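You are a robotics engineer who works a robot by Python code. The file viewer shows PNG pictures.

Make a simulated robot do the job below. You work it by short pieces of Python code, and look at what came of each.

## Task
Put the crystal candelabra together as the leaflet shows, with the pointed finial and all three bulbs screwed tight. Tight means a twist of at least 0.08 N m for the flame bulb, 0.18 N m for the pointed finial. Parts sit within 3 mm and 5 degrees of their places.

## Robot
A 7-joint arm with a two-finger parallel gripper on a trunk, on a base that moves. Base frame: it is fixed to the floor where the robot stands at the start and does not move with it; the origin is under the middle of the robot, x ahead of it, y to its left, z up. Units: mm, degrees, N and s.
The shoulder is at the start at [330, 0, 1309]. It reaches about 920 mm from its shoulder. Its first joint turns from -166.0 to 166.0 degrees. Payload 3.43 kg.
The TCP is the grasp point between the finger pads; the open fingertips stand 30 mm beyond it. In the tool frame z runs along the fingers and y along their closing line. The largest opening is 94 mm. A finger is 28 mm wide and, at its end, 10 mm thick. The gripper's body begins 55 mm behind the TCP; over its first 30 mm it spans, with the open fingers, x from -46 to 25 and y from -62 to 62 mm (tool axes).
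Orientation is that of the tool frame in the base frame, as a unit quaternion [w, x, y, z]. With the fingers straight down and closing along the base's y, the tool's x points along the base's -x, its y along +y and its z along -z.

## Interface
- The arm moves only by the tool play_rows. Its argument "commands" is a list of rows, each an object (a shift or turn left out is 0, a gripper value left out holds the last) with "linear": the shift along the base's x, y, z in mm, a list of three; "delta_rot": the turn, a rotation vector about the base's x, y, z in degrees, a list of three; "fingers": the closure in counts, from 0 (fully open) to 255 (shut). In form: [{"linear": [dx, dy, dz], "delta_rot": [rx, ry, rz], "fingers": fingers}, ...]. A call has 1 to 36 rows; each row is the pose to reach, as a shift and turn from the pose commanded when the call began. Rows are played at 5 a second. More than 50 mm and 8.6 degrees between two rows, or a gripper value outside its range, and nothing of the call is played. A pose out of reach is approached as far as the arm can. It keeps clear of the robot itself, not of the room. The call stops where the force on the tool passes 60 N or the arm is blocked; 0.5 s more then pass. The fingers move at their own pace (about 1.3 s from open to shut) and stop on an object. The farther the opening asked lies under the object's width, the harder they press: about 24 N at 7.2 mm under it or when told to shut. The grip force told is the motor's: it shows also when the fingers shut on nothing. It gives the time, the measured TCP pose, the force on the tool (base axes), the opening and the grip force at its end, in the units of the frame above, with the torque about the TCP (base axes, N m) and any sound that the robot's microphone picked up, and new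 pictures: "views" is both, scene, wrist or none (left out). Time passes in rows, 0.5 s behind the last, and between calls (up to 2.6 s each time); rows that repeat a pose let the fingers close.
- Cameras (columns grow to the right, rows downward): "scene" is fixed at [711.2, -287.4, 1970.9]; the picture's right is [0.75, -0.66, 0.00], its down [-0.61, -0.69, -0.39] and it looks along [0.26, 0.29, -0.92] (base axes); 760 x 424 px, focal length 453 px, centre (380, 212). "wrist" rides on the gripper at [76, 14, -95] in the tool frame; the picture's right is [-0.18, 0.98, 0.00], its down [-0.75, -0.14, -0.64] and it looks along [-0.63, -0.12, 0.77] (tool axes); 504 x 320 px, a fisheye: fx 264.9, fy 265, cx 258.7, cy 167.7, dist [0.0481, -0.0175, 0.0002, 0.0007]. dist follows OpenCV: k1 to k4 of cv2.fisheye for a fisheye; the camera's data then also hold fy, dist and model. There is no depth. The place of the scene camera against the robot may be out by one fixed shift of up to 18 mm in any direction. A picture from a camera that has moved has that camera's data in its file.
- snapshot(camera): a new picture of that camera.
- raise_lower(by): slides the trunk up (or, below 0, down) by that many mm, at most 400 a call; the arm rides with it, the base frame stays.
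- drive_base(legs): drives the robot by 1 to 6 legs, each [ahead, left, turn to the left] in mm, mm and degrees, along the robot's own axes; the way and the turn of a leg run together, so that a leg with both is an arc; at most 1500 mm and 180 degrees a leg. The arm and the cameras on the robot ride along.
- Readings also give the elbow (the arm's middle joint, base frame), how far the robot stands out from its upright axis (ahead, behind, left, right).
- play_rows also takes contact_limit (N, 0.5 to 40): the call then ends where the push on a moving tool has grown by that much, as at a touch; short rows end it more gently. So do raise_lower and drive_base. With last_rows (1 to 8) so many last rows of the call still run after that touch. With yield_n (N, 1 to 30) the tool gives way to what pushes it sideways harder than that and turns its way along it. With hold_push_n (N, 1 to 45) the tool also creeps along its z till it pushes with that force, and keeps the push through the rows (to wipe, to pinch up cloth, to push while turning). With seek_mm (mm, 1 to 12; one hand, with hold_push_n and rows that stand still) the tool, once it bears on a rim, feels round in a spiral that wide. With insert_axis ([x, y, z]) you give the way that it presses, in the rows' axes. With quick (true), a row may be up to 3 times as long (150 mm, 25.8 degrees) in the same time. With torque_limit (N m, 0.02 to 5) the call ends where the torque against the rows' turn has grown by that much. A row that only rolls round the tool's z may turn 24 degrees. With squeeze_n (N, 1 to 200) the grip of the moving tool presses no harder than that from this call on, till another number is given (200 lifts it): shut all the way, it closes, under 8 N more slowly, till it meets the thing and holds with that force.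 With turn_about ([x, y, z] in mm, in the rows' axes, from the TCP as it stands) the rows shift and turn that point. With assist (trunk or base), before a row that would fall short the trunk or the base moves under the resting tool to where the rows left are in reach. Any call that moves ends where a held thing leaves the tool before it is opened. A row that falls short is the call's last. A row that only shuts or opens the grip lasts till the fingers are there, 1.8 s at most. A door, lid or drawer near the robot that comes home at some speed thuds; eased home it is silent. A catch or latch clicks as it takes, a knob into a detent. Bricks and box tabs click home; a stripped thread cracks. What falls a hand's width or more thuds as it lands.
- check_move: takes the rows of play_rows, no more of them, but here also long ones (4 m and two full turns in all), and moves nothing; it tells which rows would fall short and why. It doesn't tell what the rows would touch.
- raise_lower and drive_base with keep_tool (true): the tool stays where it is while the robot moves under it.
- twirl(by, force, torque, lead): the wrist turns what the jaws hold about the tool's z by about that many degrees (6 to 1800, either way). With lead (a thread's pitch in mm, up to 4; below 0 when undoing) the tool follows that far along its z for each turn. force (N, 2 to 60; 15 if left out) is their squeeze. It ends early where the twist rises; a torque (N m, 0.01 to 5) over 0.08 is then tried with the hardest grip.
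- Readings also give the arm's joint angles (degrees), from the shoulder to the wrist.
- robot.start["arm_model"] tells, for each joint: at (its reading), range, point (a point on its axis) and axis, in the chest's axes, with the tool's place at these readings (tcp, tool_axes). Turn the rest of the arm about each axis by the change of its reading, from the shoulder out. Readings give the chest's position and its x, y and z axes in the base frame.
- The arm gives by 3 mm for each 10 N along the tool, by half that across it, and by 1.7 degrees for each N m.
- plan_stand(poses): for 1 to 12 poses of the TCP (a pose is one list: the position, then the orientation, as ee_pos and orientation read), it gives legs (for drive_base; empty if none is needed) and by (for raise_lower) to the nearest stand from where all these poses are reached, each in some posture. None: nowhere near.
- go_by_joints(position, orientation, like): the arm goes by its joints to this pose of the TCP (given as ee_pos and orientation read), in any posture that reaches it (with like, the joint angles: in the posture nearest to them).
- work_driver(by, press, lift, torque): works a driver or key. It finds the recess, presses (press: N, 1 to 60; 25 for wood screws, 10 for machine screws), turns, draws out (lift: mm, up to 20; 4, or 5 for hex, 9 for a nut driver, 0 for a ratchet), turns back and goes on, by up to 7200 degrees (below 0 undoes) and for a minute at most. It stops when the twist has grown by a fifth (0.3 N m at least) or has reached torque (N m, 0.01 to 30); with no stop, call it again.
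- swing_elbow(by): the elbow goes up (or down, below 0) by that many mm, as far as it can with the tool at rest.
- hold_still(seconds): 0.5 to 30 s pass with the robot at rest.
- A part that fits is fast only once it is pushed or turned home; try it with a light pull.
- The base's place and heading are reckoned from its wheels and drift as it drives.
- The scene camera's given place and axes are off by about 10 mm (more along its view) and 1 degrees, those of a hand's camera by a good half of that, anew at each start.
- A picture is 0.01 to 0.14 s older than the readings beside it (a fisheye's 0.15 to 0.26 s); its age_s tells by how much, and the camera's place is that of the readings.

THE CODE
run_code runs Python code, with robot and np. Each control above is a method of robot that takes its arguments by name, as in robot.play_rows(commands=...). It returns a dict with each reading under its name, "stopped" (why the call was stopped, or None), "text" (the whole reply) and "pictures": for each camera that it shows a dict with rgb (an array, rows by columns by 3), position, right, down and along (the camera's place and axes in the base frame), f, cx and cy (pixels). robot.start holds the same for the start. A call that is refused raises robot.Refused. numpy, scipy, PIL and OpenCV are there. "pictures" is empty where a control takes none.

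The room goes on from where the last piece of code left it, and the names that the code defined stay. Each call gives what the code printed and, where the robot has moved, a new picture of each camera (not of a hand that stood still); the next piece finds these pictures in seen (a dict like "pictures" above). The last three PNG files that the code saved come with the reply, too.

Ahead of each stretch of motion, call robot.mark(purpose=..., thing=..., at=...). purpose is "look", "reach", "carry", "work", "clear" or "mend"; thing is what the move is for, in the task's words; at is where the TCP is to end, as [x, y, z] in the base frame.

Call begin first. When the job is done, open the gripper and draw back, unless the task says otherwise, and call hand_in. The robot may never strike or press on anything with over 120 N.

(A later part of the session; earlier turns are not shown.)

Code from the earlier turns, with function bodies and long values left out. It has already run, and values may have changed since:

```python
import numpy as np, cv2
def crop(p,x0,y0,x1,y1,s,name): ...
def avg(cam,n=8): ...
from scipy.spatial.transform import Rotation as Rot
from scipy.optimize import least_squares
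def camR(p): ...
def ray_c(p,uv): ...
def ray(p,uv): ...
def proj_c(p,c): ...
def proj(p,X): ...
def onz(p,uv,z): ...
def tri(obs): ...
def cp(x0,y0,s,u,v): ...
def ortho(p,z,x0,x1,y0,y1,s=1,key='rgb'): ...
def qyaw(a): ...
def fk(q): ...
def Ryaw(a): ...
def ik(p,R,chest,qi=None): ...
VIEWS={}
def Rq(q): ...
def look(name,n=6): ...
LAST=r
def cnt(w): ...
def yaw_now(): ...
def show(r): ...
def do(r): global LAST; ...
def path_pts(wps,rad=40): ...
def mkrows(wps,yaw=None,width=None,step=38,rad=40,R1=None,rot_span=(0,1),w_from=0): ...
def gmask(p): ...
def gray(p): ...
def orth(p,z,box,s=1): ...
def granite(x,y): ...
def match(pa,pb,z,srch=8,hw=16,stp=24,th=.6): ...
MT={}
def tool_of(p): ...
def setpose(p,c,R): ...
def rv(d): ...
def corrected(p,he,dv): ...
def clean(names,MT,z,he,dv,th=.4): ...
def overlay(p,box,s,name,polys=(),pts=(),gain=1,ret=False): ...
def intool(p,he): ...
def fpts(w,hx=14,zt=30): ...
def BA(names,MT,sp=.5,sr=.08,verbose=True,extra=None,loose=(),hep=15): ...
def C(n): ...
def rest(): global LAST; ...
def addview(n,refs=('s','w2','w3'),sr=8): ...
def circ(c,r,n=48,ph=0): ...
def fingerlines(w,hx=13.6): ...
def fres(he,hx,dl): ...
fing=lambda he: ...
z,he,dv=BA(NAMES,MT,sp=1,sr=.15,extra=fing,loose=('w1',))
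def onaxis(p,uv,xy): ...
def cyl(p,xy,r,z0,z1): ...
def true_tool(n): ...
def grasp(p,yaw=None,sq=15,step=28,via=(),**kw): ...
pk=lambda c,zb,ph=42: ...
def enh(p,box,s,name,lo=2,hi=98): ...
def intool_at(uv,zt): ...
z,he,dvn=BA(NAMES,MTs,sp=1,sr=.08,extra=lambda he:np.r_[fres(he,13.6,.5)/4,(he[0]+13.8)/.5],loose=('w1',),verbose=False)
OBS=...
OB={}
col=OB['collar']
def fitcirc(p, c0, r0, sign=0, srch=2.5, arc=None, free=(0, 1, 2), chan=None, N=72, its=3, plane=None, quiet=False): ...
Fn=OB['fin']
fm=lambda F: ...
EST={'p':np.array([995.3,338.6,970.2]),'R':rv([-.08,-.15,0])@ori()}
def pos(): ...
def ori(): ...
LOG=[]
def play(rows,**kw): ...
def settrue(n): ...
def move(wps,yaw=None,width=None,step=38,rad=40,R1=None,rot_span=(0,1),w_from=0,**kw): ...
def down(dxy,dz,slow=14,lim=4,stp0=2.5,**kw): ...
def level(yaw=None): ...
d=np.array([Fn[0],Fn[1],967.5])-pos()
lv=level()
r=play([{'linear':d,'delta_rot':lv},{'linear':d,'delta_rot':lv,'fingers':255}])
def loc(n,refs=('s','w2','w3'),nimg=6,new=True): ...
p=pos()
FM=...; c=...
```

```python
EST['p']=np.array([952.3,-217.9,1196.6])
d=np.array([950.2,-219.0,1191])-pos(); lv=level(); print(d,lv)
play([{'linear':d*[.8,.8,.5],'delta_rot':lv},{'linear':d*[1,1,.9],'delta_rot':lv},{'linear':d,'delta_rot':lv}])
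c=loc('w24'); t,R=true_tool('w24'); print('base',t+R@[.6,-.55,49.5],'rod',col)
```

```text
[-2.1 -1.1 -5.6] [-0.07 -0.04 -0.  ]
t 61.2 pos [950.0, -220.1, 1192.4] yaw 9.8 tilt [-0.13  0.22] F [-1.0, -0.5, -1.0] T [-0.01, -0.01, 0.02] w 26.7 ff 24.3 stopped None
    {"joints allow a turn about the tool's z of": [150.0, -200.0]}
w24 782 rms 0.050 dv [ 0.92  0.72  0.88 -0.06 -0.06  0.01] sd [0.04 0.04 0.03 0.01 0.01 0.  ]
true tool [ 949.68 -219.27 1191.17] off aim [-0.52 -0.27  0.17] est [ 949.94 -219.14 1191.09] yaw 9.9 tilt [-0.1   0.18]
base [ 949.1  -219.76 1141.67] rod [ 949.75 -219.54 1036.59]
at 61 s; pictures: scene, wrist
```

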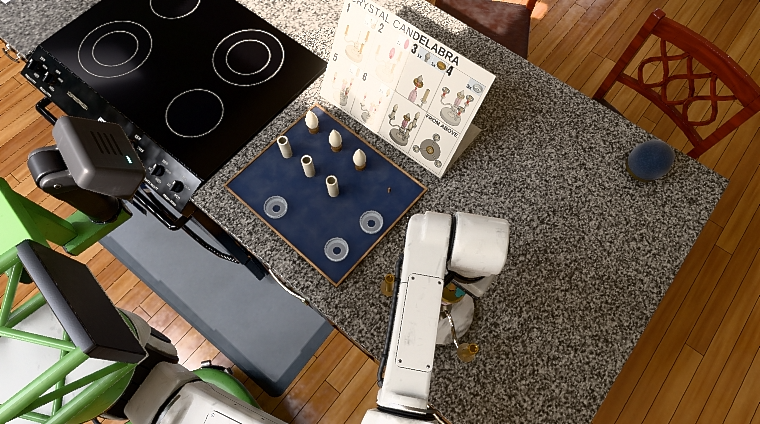

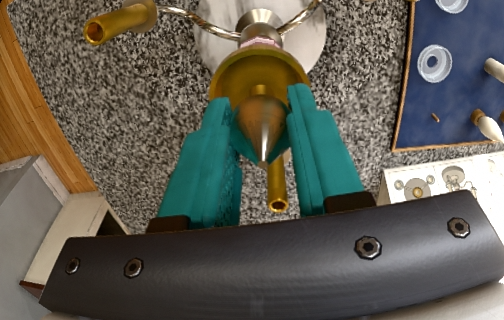

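```python
down([.4,.15],15,slow=15,lim=3.5,stp0=1.2)
c=loc('w25'); t,R=true_tool('w25'); print('base',t+R@[.6,-.55,49.5],'rod',col)
overlay(c,(205,50,325,170),9,'a.png',[t+L@R.T for L in FM]+cyl(c,col,2.5,1126.5,1139),gain=1.5)
```

```text
t 62.7 pos [950.0, -218.5, 1188.0] yaw 9.8 tilt [-0.12  0.1 ] F [0.6, 0.0, 0.2] T [0.0, -0.03, 0.03] w 26.7 ff 24.3 stopped stopped in row 5: the force on the tool changed by as much as was asked; the commanded pose now lies on the row's line, as far along as the tool got
    {"joints allow a turn about the tool's z of": [150.0, -200.0], 'stopped in row 5': "the force on the tool changed by as much as was asked; the commanded pose now lies on the row's line, as far along as the tool got"}
w25 783 rms 0.050 dv [ 2.73 -0.12  1.41  0.06  0.06  0.05] sd [0.04 0.04 0.02 0.01 0.01 0.  ]
true tool [ 949.64 -218.55 1187.33] off aim [-0.7   0.44 -0.67] est [ 949.99 -218.77 1187.46] yaw 9.8 tilt [-0.12  0.2 ]
base [ 949.04 -219.02 1137.83] rod [ 949.75 -219.54 1036.59]
at 63 s; pictures: scene, wrist, a.png
```

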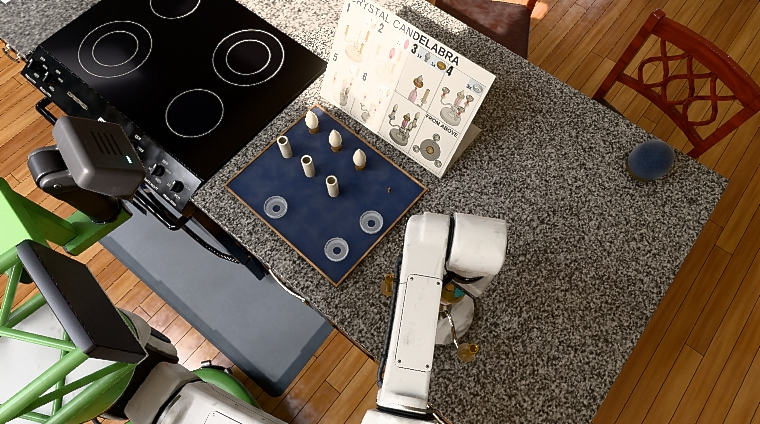

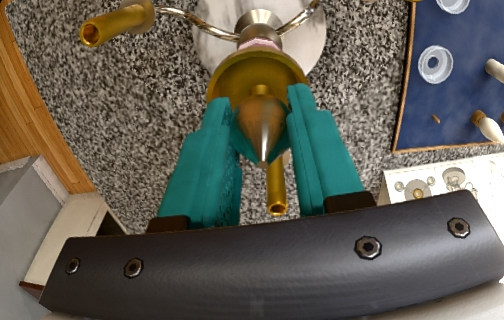

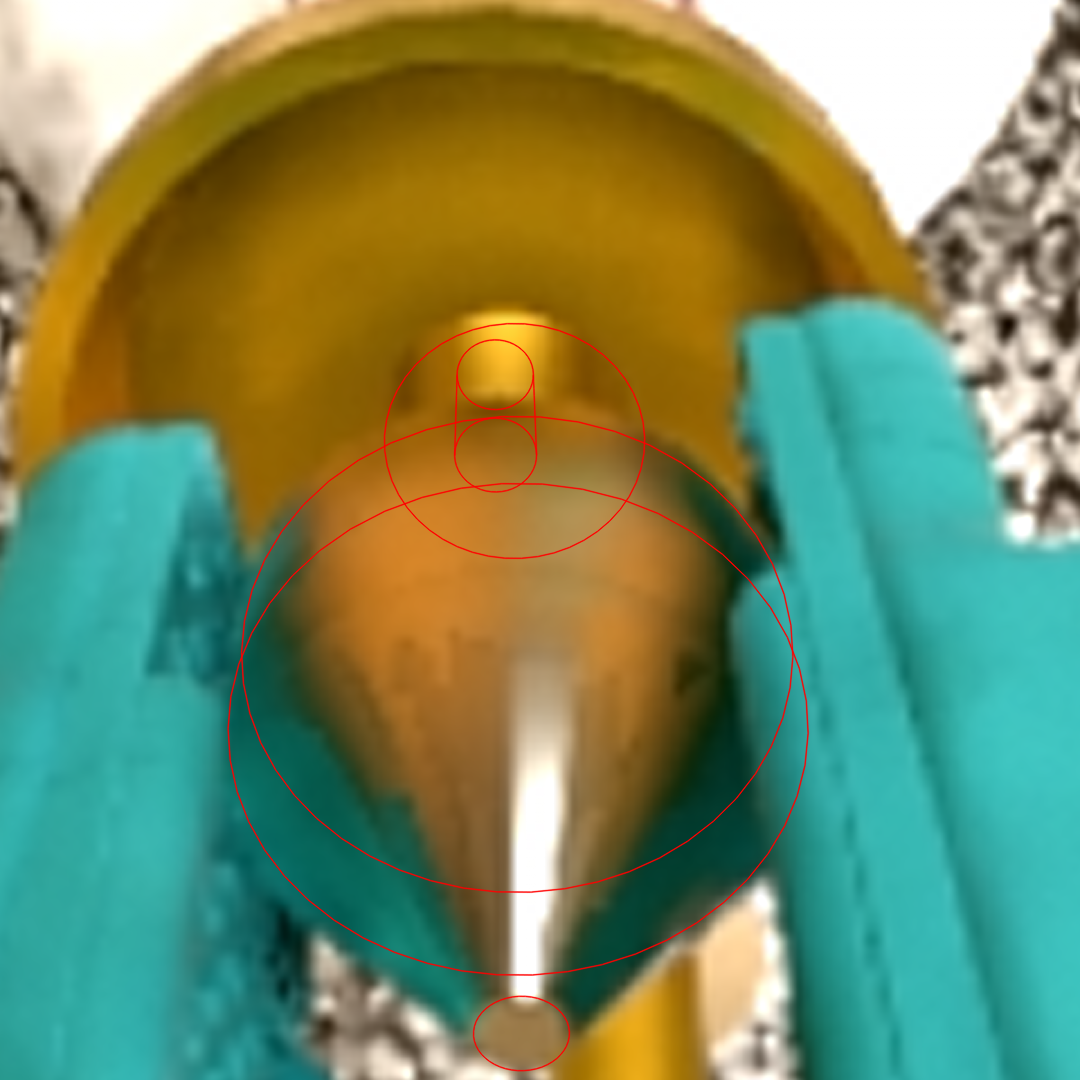

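```python
robot.mark(purpose='work',thing='pointed finial',at=[950,-219,1176])
def rollrows(deg,lin=(0,0,0),stp=20,dz=0):
    n=int(np.ceil(abs(deg)/stp))+1; v=np.ones(n); v[0]=v[-1]=.5; u=np.cumsum(v)/v.sum()
    return [{'linear':np.array(lin,float)+[0,0,dz*a],'delta_rot':[0,0,deg*a]} for a in u]
r=play(rollrows(-170,(-.1,-.65,0)),hold_push_n=4); print(r['text'])
c=loc('w26'); t,R=true_tool('w26'); print('base',t+R@[.6,-.55,49.5],'rod',col)
overlay(c,(205,50,325,170),9,'a.png',[t+L@R.T for L in FM]+cyl(c,col,2.5,1126.5,1139),gain=1.5)
```

```text
t 65.1 pos [947.7, -219.6, 1187.4] yaw -142.7 tilt [-0.15  0.07] F [0.2, -1.0, -1.1] T [0.03, 0.05, -0.01] w 28.2 ff 24.3 stopped None
    {'out of reach, approached as far as the arm can': "row 9 (row 9: the arm would meet the robot's body; short by 0.0 mm and 8.0 degrees)", "joints allow a turn about the tool's z of": [0.0, -350.0]}
t: 65.1
ee_pos: [947.7, -219.6, 1187.4]
orientation: [-0.001, 0.948, 0.32, -0.001]
force: [0.2, -1.0, -1.1]
torque: [0.03, 0.05, -0.01]
gripper_width: 28.2
finger_force: 24.3
joint angles: [70.4, 121.3, -103.2, 109.1, 117.3, -69.4, 172.5]
elbow: [627.0, -291.5, 1490.3]
out of reach, approached as far as the arm can: row 9 (row 9: the arm would meet the robot's body; short by 0.0 mm and 8.0 degrees)
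joints allow a turn about the tool's z of: [0.0, -350.0]
trunk travel left (down, up): [-503.0, 107.0]
robot x, y, heading: [157.3, 0.6, -0.1]
stands out: [890.0, 450.0, 290.0, 375.0]
chest position: [485.8, -0.2, 1306.4]
chest axes: [[1.0, -0.0022, -0.0003], [0.0022, 1.0, 0.0003], [0.0003, -0.0003, 1.0]]
w26 282 rms 0.057 dv [ 1.79  5.09 -8.42  0.36  0.7   0.98] sd [0.13 0.09 0.16 0.02 0.02 0.01]
using the reading
true tool [ 948.31 -219.53 1185.69] off aim [-1.58 -0.12 -1.71] est [ 949.57 -219.44 1186.85] yaw -142.7 tilt [-0.15  0.16]
base [ 948.32 -218.59 1136.19] rod [ 949.75 -219.54 1036.59]
at 65 s; pictures: scene, wrist, a.png
```

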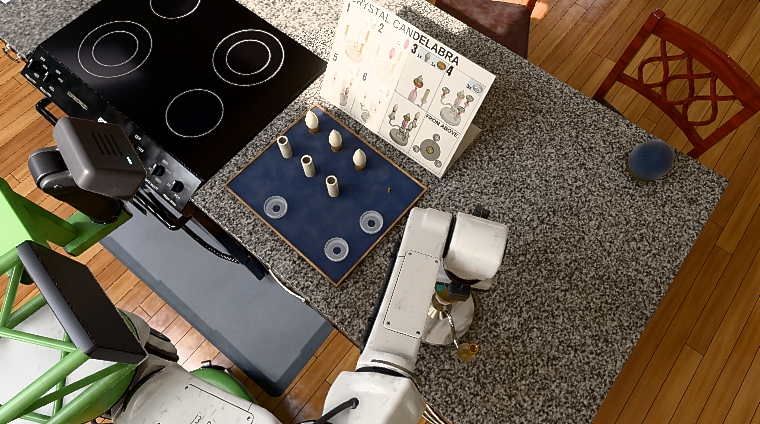

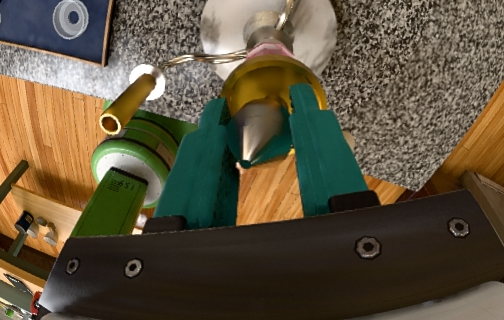

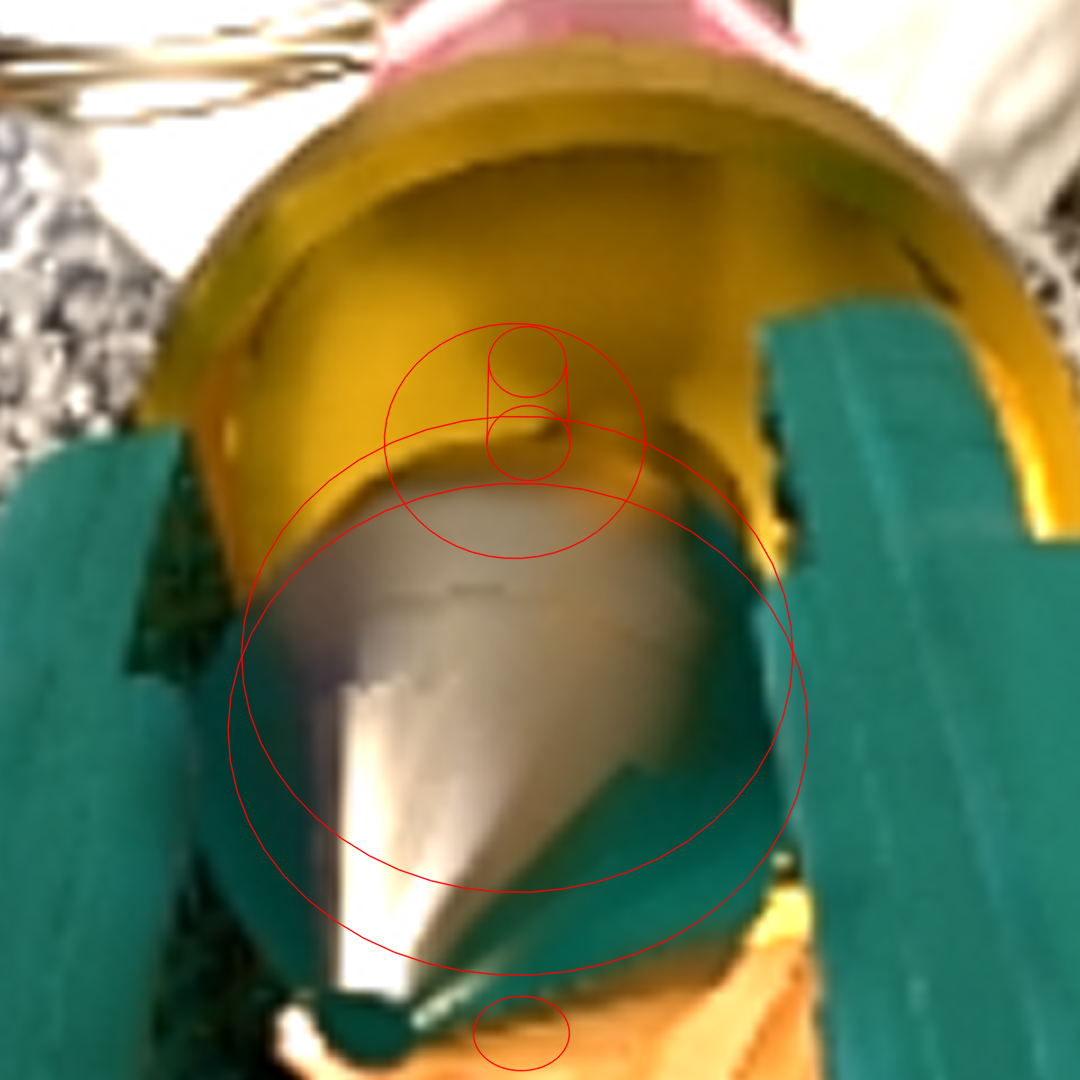

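```python
r=do(robot.hold_still(seconds=0.6)); print(r['text'])
c=loc('w27'); t,R=true_tool('w27'); print('base',t+R@[.6,-.55,49.5],'rod',col)
overlay(c,(205,50,325,170),9,'a.png',[circ([col[0],col[1],1187.3-h],r) for h,r in[(49.5,8),(22,14.3),(14.5,14.3),(-8,2)]]+cyl(c,col,2.5,1126.5,1139)+[circ([col[0],col[1],1139.2],29.3)],gain=1.5)
overlay(c,(0,0,504,250),3,'b.png',[circ(OB['L'],8.5),circ([OB['L'][0],OB['L'][1],1036],17),circ(col,15.7),circ([col[0],col[1],941],80)])
```

```text
t 65.7 pos [947.8, -219.4, 1186.8] yaw -142.6 tilt [-0.15  0.07] F [-0.1, -0.5, -0.7] T [0.03, -0.02, 0.0] w 28.2 ff 24.2 stopped None
    {'mean force': [0.09, 0.19, -0.55]}
t: 65.7
ee_pos: [947.8, -219.4, 1186.8]
orientation: [-0.001, 0.947, 0.321, -0.001]
force: [-0.1, -0.5, -0.7]
mean force: [0.09, 0.19, -0.55]
torque: [0.03, -0.02, 0.0]
gripper_width: 28.2
finger_force: 24.2
joint angles: [70.3, 121.2, -103.2, 109.0, 117.2, -69.4, 172.3]
elbow: [627.0, -291.5, 1490.3]
trunk travel left (down, up): [-503.0, 107.0]
robot x, y, heading: [157.4, 0.7, -0.1]
stands out: [890.0, 450.0, 290.0, 374.0]
chest position: [485.8, 0.3, 1306.8]
chest axes: [[1.0, -0.0018, -0.0002], [0.0018, 1.0, 0.0001], [0.0002, -0.0001, 1.0]]
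w27 495 rms 0.073 dv [ 1.85  0.37  0.97 -0.34  0.21 -0.03] sd [0.07 0.05 0.03 0.01 0.01 0.  ]
true tool [ 950.59 -219.6  1186.04] off aim [ 1.02 -0.16 -0.81] est [ 949.57 -219.44 1186.85] yaw -142.7 tilt [-0.37 -0.15]
base [ 950.42 -218.94 1136.54] rod [ 949.75 -219.54 1036.59]
at 66 s; pictures: scene, wrist, a.png, b.png
```

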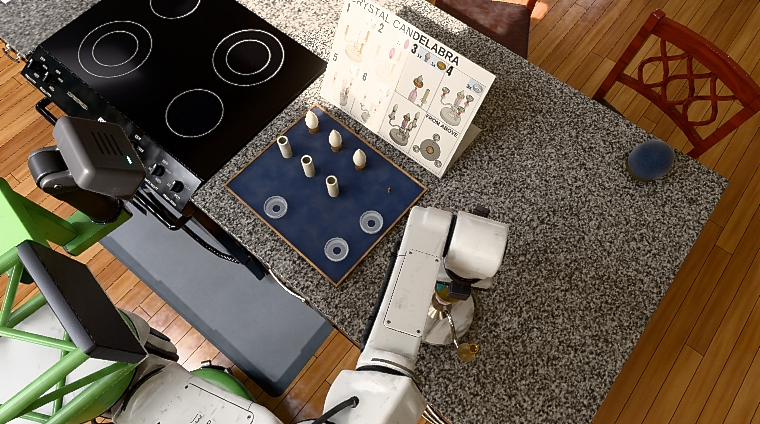

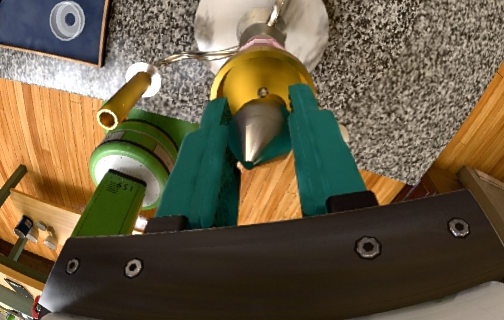

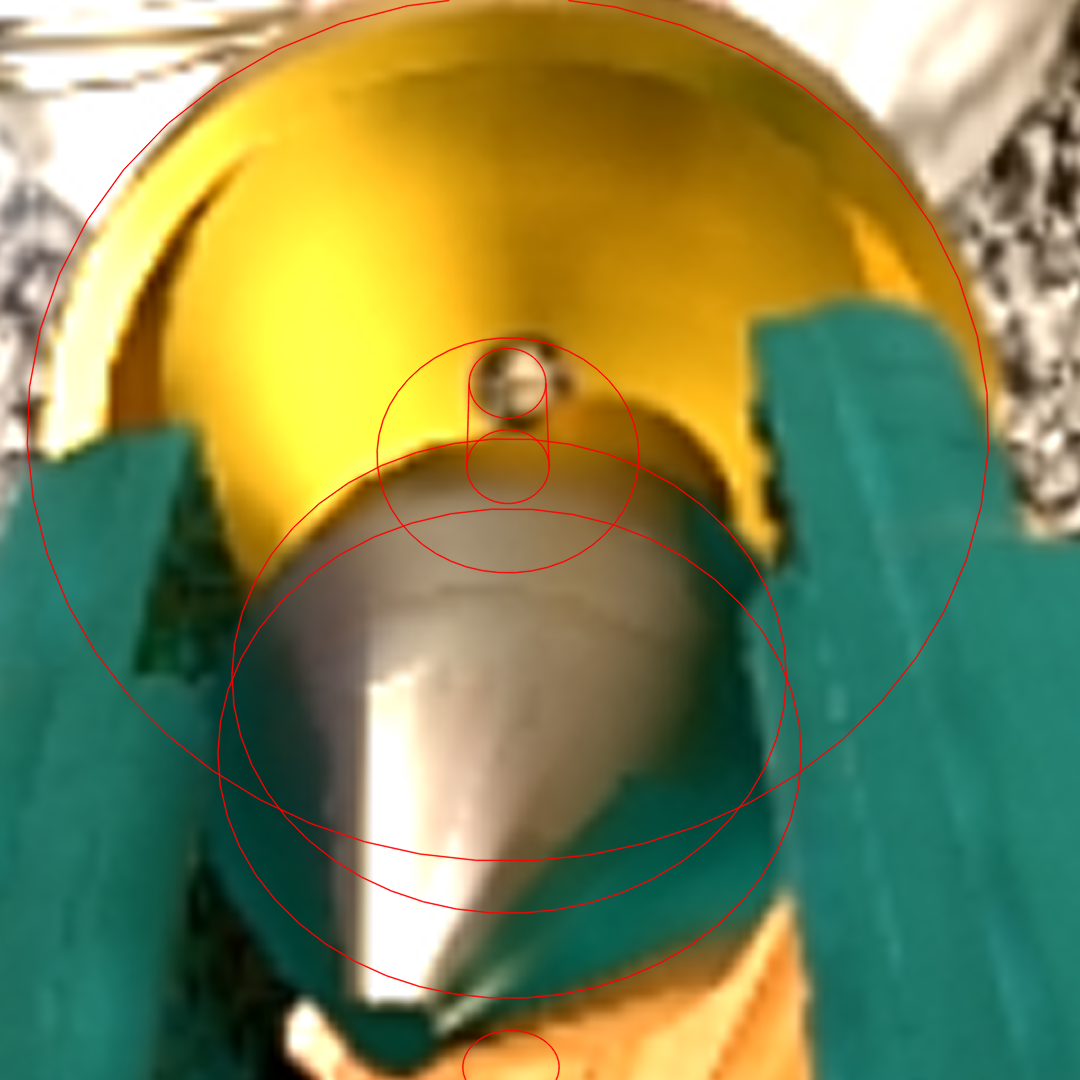

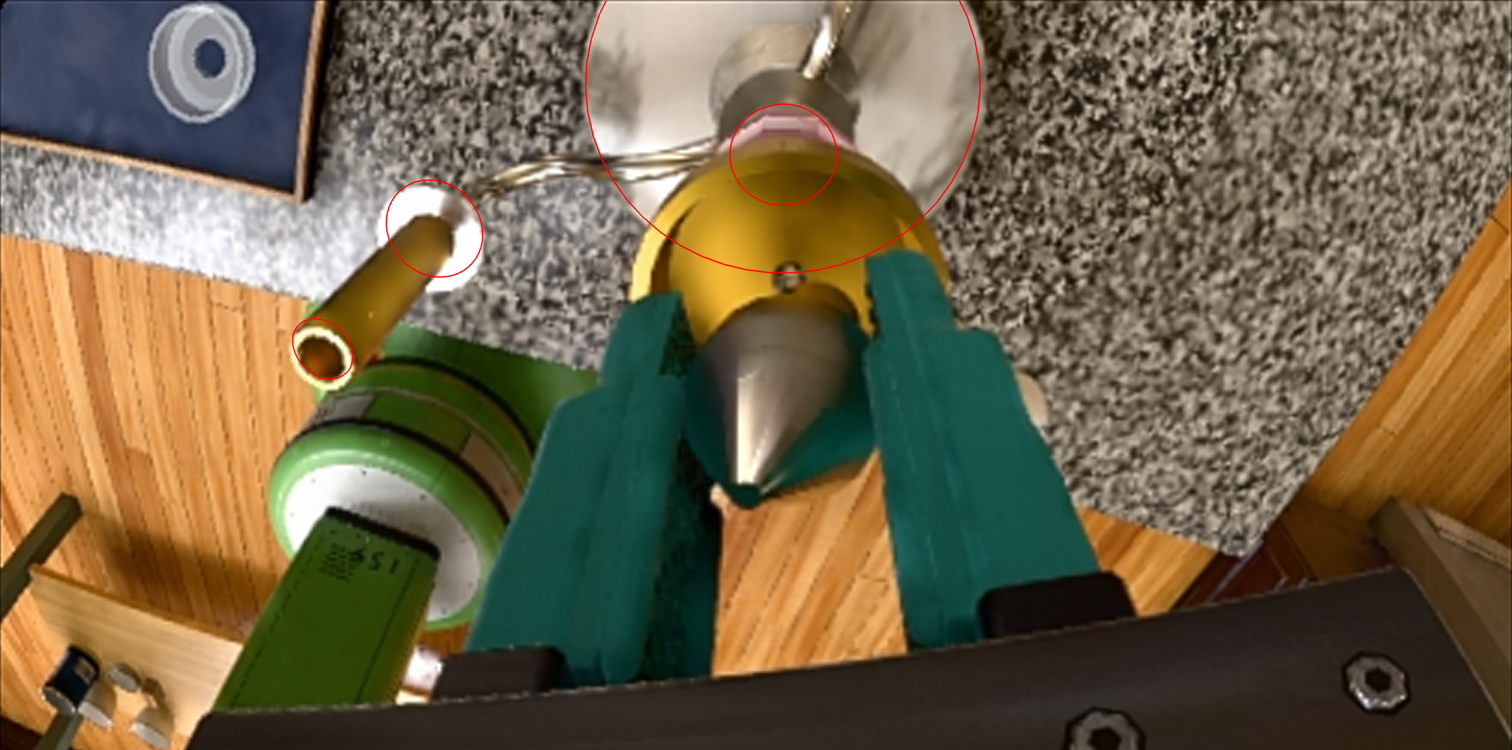

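```python
def rings(base,ax,prof,n=48):
    ax=ax/np.linalg.norm(ax); u=np.cross(ax,[0,1,0]); u/=np.linalg.norm(u); v=np.cross(ax,u); a=np.linspace(0,2*np.pi,n+1)
    return [base+h*ax+r*(np.outer(np.cos(a),u)+np.outer(np.sin(a),v)) for h,r in prof]
FP=[(0,8),(27,14.3),(35,14.3),(57.3,2)]
def fitfin(n,tip,pts,x0):
    ct=intool(VIEWS[n],he)
    def ax(x): a=np.array([x[3],x[4],-1]); return a/np.linalg.norm(a)
    def f(x):
        Rg=rings(x[:3],ax(x),FP,360); res=list((proj(ct,x[:3]+57.3*ax(x))[0]-tip)*2)
        for k,uv in pts:
            Q=proj(ct,Rg[k]); d=np.linalg.norm(Q-uv,axis=1); i=d.argmin(); cen=Q.mean(0); res.append(np.linalg.norm(uv-cen)-np.linalg.norm(Q[i]-cen))
        b=x[:3]+31*ax(x); res+=[b[1]/.5,(b[2]-17)/6]
        return np.array(res)
    r=least_squares(f,x0,diff_step=None,x_scale=[1,1,1,.03,.03]); x=r.x
    print('base',x[:3],'belly',x[:3]+31*ax(x),'lean deg',np.degrees(np.arctan(x[3:])),r.fun); return x[:3],ax(x)
q=lambda u,v:cp(205,50,9,u,v)
b0,a0=fitfin('w23',q(522,1035),[(0,q(375,420)),(0,q(500,314)),(0,q(590,345)),(0,q(632,410)),(1,q(505,401)),(1,q(330,460)),(1,q(690,460)),(1,q(255,555))],[0,0,49.5,0,0])
b1,a1=fitfin('w27',q(392,1037),[(0,q(570,408)),(0,q(620,398)),(0,q(680,420)),(0,q(725,480)),(1,q(255,590)),(1,q(330,495)),(1,q(430,443)),(2,q(207,840)),(2,q(260,945))],[-3,5,49,.1,-.2])
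overlay(intool(VIEWS['w27'],he),(205,55,325,175),9,'a.png',rings(b1,a1,FP),gain=1.5)
```

```text
base [ 1.35 -0.37 47.69] belly [ 1.28 -0.03 16.69] lean deg [-0.14  0.63] [ 0.02 -0.06 -0.22  0.1  -0.17 -0.17  0.26  0.17 -0.12 -0.28 -0.06 -0.05]
base [-2.07  4.69 39.64] belly [3.   0.18 9.4 ] lean deg [ 9.52 -8.48] [-0.22  0.22 -0.52  0.55  0.75  0.07  0.12 -0.32 -0.29  0.16  1.1   0.37 -1.27]
at 66 s; pictures: a.png
```

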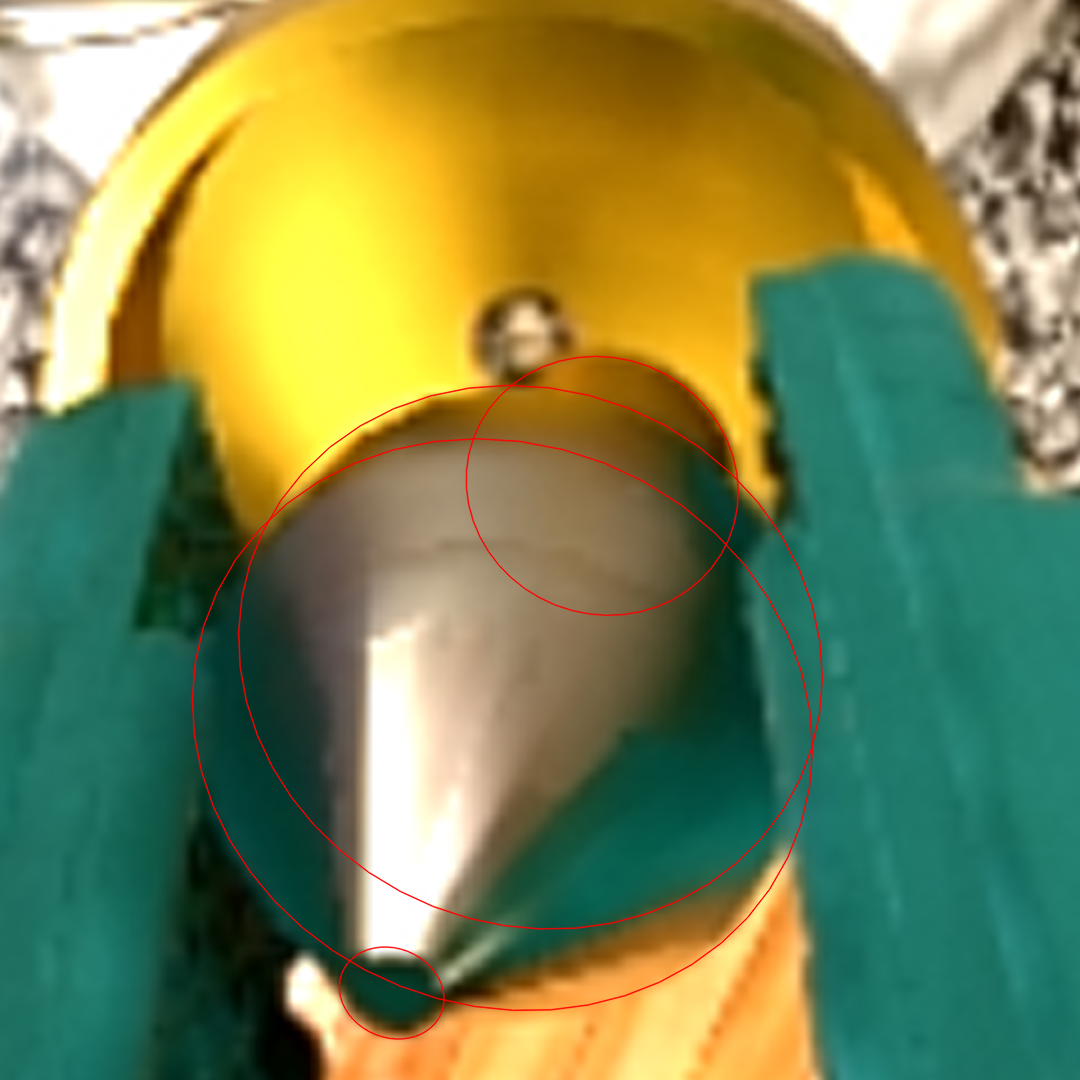

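```python
def upright(a,yaw):
    R=Ryaw(yaw); w=R@a; k=np.cross(w,[0,0,1]); return Rot.from_rotvec(k/np.linalg.norm(k)*np.arcsin(np.linalg.norm(k))).as_matrix()@R
R1=upright(a1,10); spot=np.array([895,130,919.]); T1=spot-R1@b1; print(T1,R1@a1)
EST['p']=np.array([950,-219.5,1186.3]); p=pos()
rows=mkrows([[p[0],p[1],1225],[915,10,1200],[T1[0],T1[1],1060],T1+[0,0,12]],R1=R1,rad=[25,100,50],step=36,rot_span=(.03,.93))
ck=robot.check_move(commands=rows)['text']; print(len(rows),ck)
if 'every row' in ck:
    robot.mark(purpose='mend',thing='pointed finial',at=[float(v) for v in T1])
    r=play(rows); print(r['joint angles'],r['elbow'])
    c=loc('w28',('s','w3','w1'))
    overlay(intool(VIEWS['w28'],he),(205,55,325,175),9,'a.png',rings(b1,a1,FP),gain=1.8)
    overlay(c,(205,55,325,175),9,'b.png',gain=1.8)
```

```text
[899.23 131.91 958.7 ] [0. 0. 1.]
24 every row is in reach
t 70.7 pos [895.0, 133.6, 969.3] yaw 11.0 tilt [-7.69 -9.84] F [-0.7, 0.1, -1.2] T [0.01, 0.01, 0.01] w 27.8 ff 24.1 stopped None
    {"joints allow a turn about the tool's z of": [90.0, -250.0]}
[29.2, 85.0, -108.1, 117.2, 84.6, -86.3, 78.8] [824.0, -149.6, 1263.2]
w28 199 rms 0.089 dv [0.32 0.02 3.79 0.06 0.11 0.1 ] sd [0.03 0.05 0.06 0.01 0.01 0.01]
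true tool [895.96 131.51 971.41] off aim [-3.27 -0.4   0.7 ] est [897.6  131.71 971.05] yaw 10.8 tilt [-7.6  -9.87]
at 71 s; pictures: scene, wrist, a.png, b.png
```

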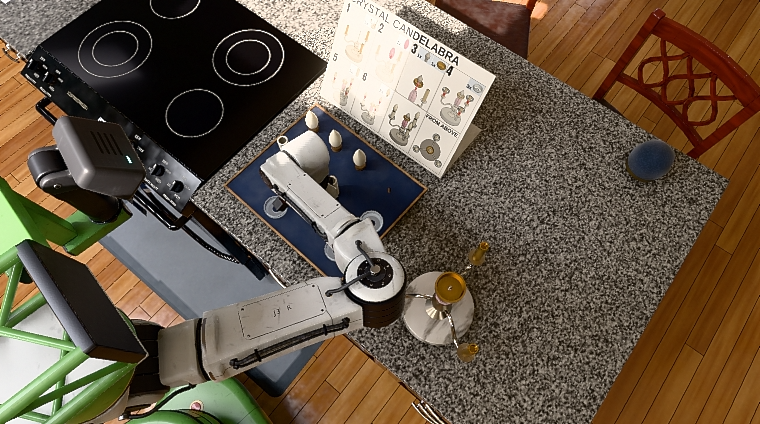

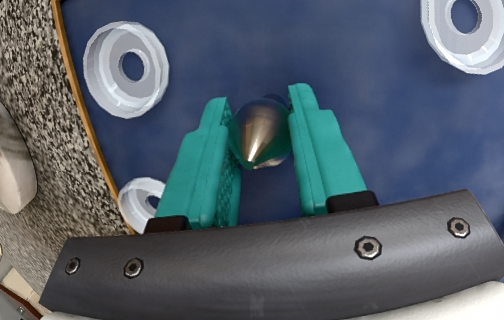

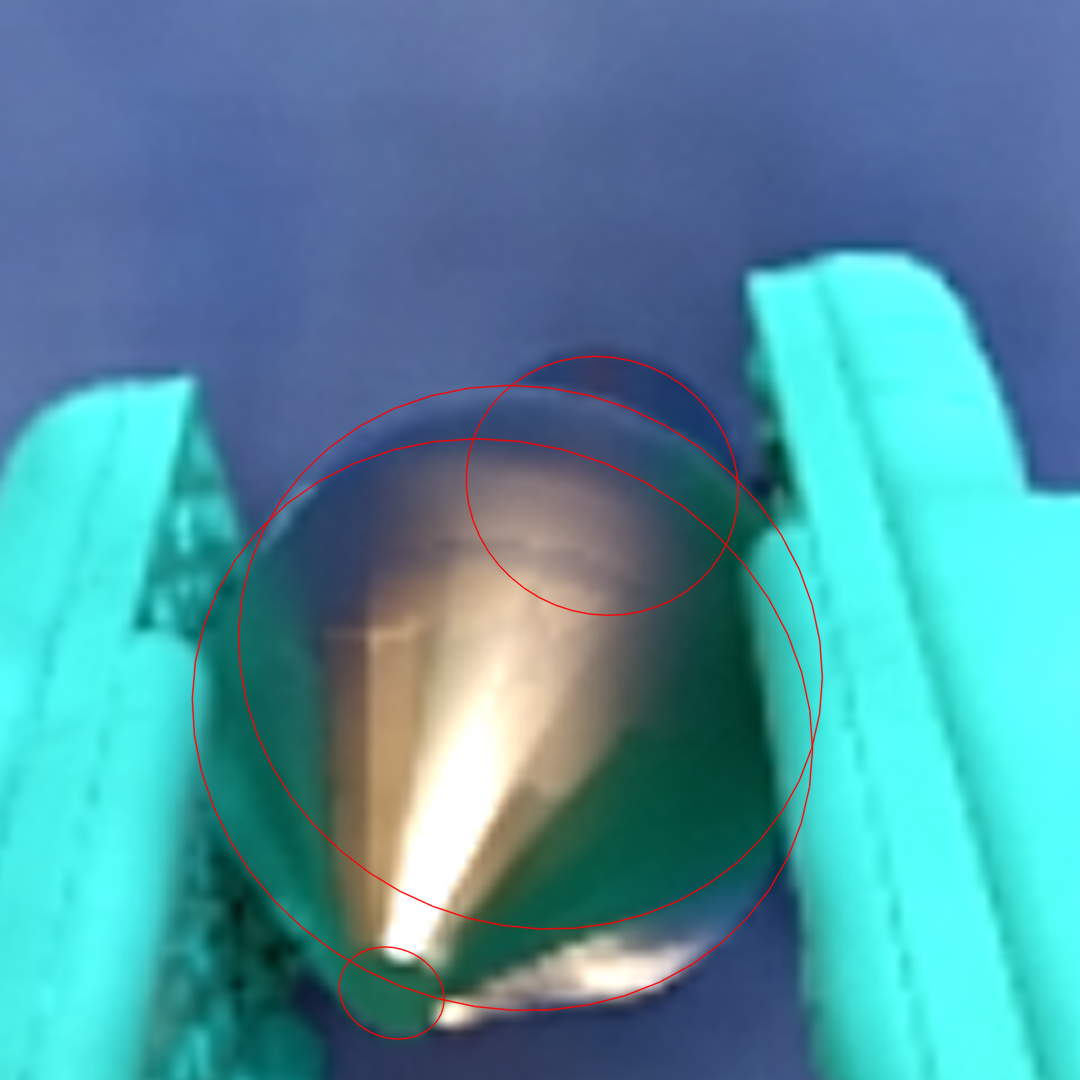

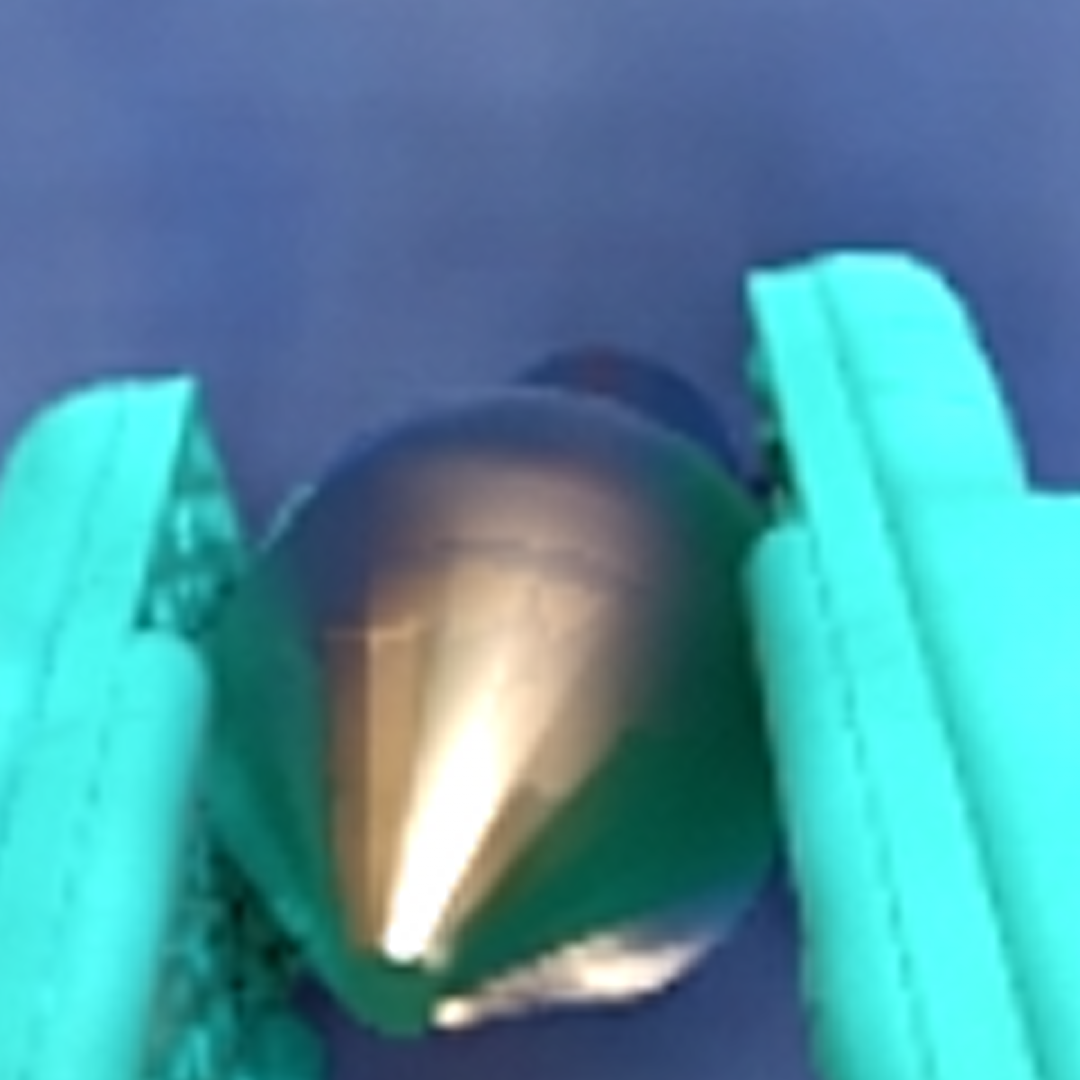

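```python
r=down([0,0],17,slow=17,lim=2.5,stp0=1.5)
if r['stopped'] and r['ee_pos'][2]<964:
    play([{'fingers':cnt(44)}])
    c=loc('w29',('s','w3','w28')); t,R=true_tool('w29'); Fb=t+R@b1; print(Fb)
    overlay(c,(205,55,325,175),9,'a.png',rings(Fb,np.array([0,0,1.]),FP),gain=1.8)
```

```text
t 72.6 pos [897.8, 133.1, 964.4] yaw 11.0 tilt [-7.69 -9.84] F [0.4, -1.0, -0.7] T [0.03, -0.01, 0.0] w 27.8 ff 23.8 stopped stopped in row 7: the force on the tool changed by as much as was asked; the commanded pose now lies on the row's line, as far along as the tool got
    {"joints allow a turn about the tool's z of": [90.0, -250.0], 'stopped in row 7': "the force on the tool changed by as much as was asked; the commanded pose now lies on the row's line, as far along as the tool got"}
at 73 s; pictures: scene, wrist
```

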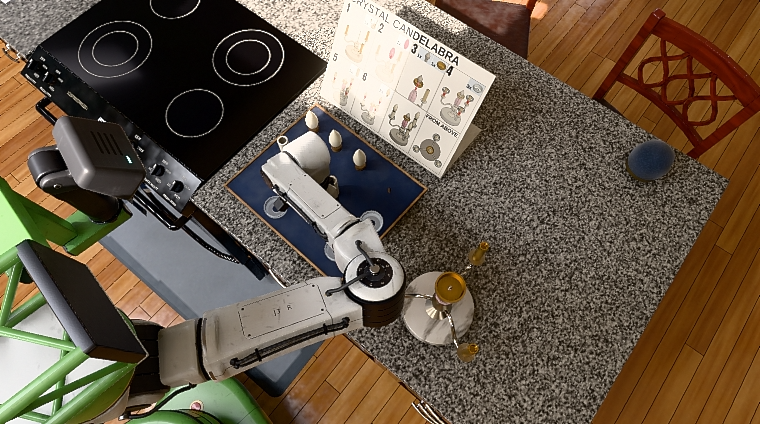

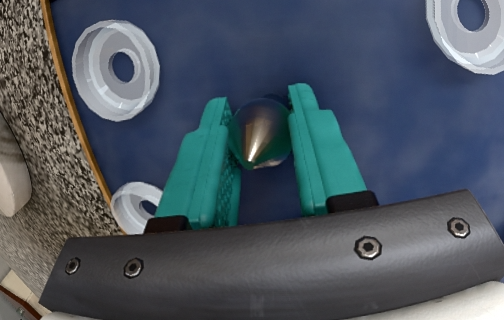

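```python
c=loc('w29',('s','w3','w28')); t,R=true_tool('w29'); Fb=t+R@b1; print(Fb)
enh(c,(240,65,300,125),14,'a.png',5,75); enh(VIEWS['w20'],(228,75,288,135),14,'b.png',5,60); enh(VIEWS['w28'],(240,65,300,125),14,'c.png',5,75);
```

```text
w29 301 rms 0.083 dv [ 0.7   1.8  -1.07  0.   -0.1  -0.04] sd [0.03 0.05 0.05 0.01 0.01 0.  ]
true tool [897.66 132.53 962.99] off aim [ 0.06  0.82 -1.41] est [897.63 132.12 963.27] yaw 10.9 tilt [-7.51 -9.82]
[893.6  130.64 923.26]
at 73 s; pictures: a.png, b.png, c.png
```

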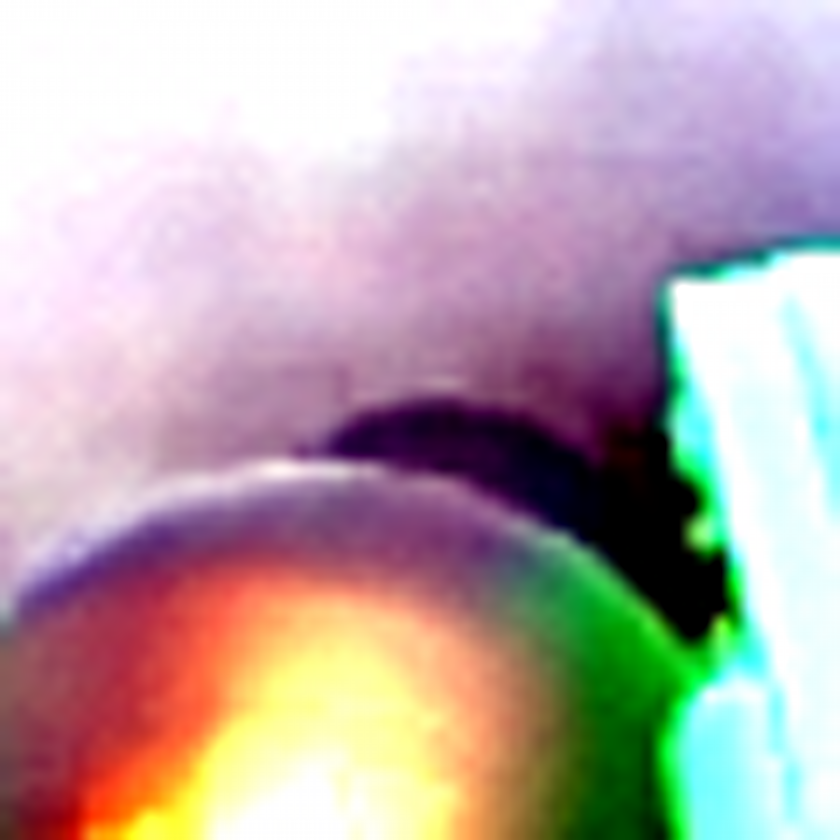

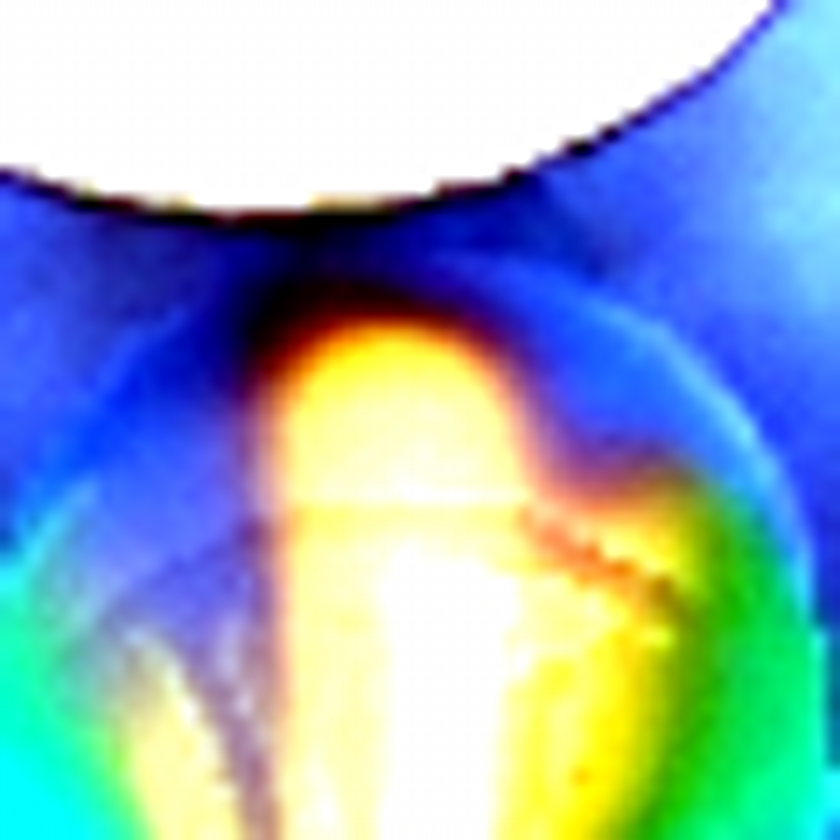

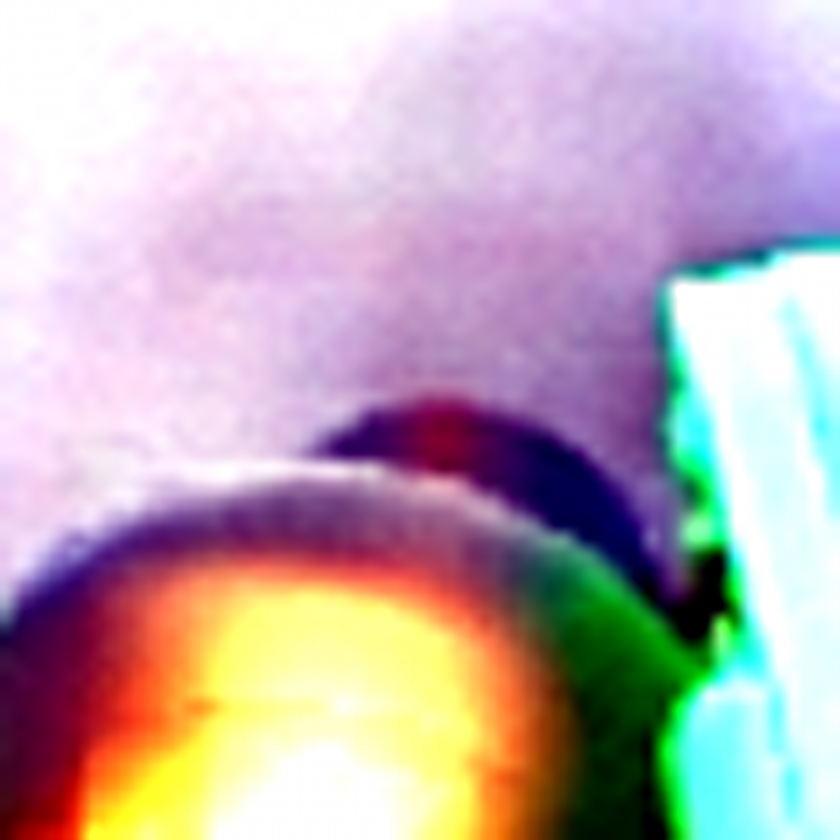

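```python
r=play([{'linear':[0,0,-a]} for a in (.8,1.6,2.4,3.2,4,4.8,5.6)],contact_limit=4)
if r['stopped']:
    play([{'fingers':cnt(44)}])
    c=loc('w30',('s','w3','w28')); t,R=true_tool('w30'); Fb=t+R@b1; print(Fb)
    overlay(c,(205,55,325,175),9,'a.png',rings(Fb,np.array([0,0,1.]),FP),gain=1.8)
```

```text
t 73.7 pos [898.0, 133.1, 964.0] yaw 11.0 tilt [-7.69 -9.84] F [0.2, -0.7, 1.1] T [-0.01, 0.03, 0.0] w 27.8 ff 24.0 stopped stopped in row 3: the force on the tool changed by as much as was asked; the commanded pose now lies on the row's line, as far along as the tool got
    {"joints allow a turn about the tool's z of": [90.0, -250.0], 'stopped in row 3': "the force on the tool changed by as much as was asked; the commanded pose now lies on the row's line, as far along as the tool got"}
t 74.2 pos [898.7, 132.6, 963.6] yaw 11.0 tilt [-7.69 -9.84] F [0.2, -0.4, -0.1] T [0.02, 0.0, 0.0] w 44.0 ff 0.1 stopped None
    {'mean force': [-0.23, -0.32, 0.42], "joints allow a turn about the tool's z of": [90.0, -250.0]}
w30 297 rms 0.084 dv [-0.17  1.53 -0.78  0.07 -0.05  0.05] sd [0.03 0.05 0.05 0.01 0.01 0.  ]
true tool [898.19 132.44 962.43] off aim [ 0.56  0.32 -1.57] est [897.91 132.28 963.22] yaw 10.9 tilt [-7.56 -9.87]
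[894.09 130.51 922.71]
at 74 s; pictures: scene, wrist, a.png
```

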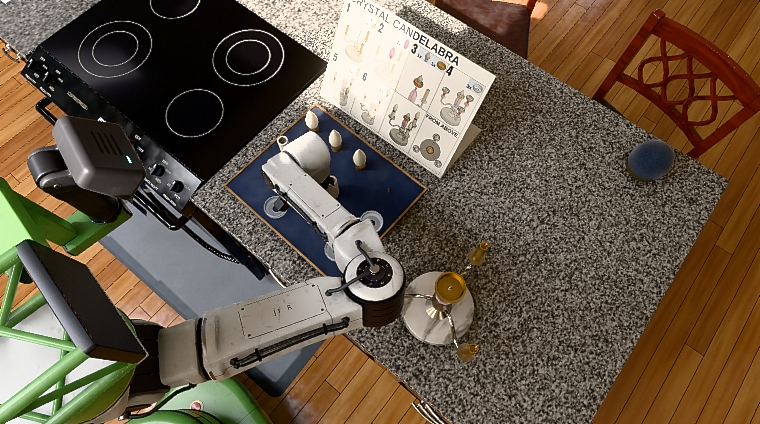

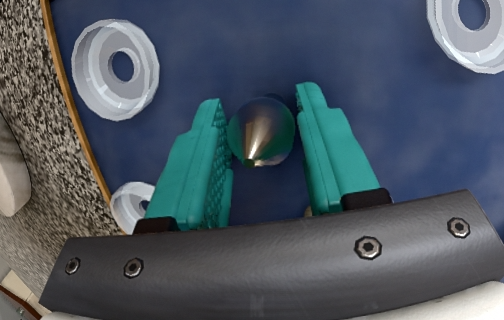

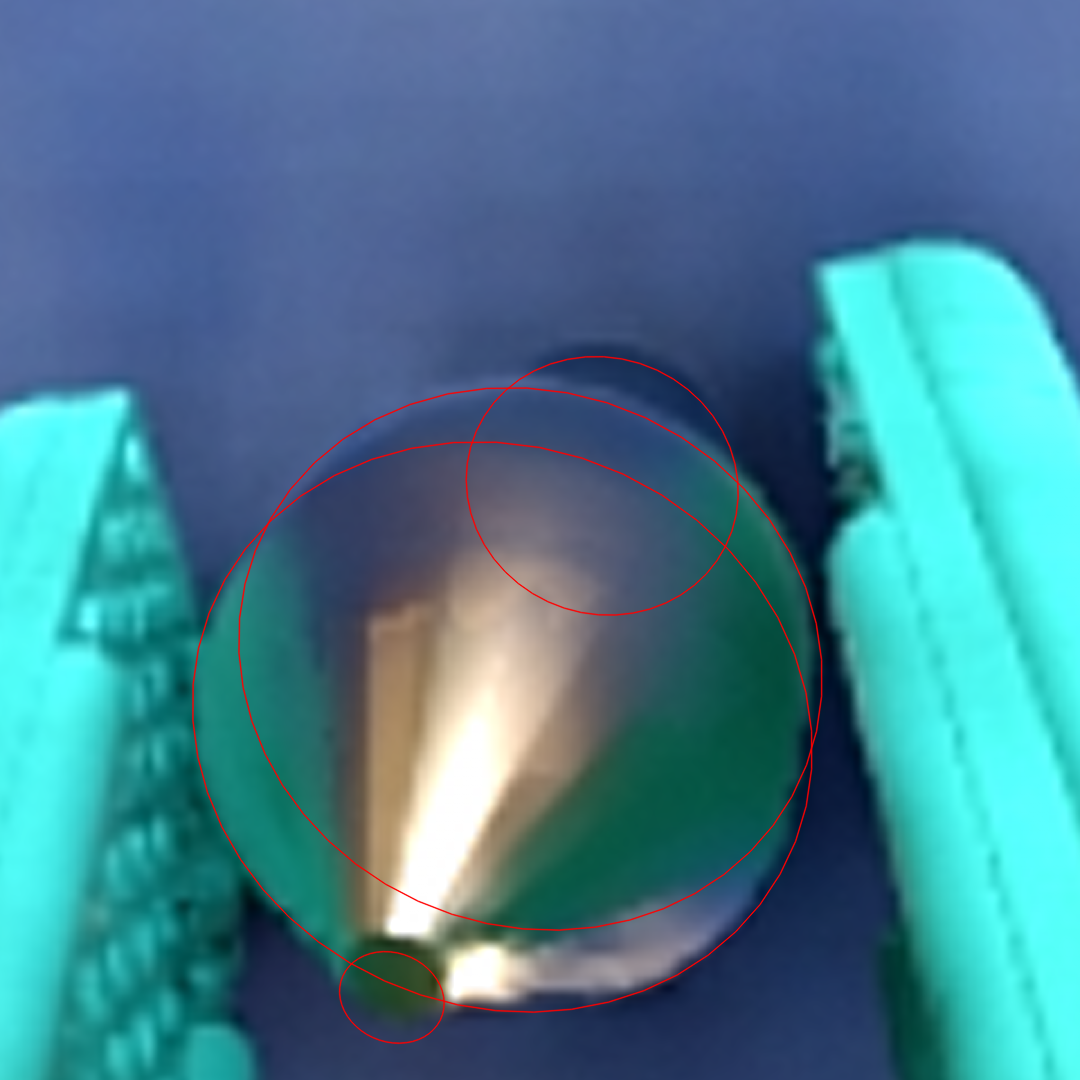

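```python
F2=onz(C('w30'),cp(205,55,9,396,974),978)[0]; print(F2)
move([[F2[0],F2[1],968.5]],yaw=10,width=42,step=4)
c=loc('w31',('s','w3','w28'))
overlay(c,(205,55,325,175),9,'a.png',rings(F2-[0,0,57.3],np.array([0,0,1.]),FP),gain=1.8)
```

```text
[894.3  130.26 978.  ]
t 75.5 pos [895.3, 130.2, 969.6] yaw 9.9 tilt [-0.1  -0.12] F [0.8, 0.0, 1.4] T [-0.02, 0.01, 0.0] w 40.9 ff 0.0 stopped None
    {"joints allow a turn about the tool's z of": [100.0, -260.0]}
w31 154 rms 0.079 dv [ 0.31  0.51  0.87 -0.42  0.29 -0.03] sd [0.05 0.08 0.09 0.02 0.03 0.01]
true tool [894.06 130.52 968.9 ] off aim [-0.24  0.26  0.4 ] est [894.18 130.39 968.7 ] yaw 9.9 tilt [-0.27 -0.55]
at 76 s; pictures: scene, wrist, a.png
```

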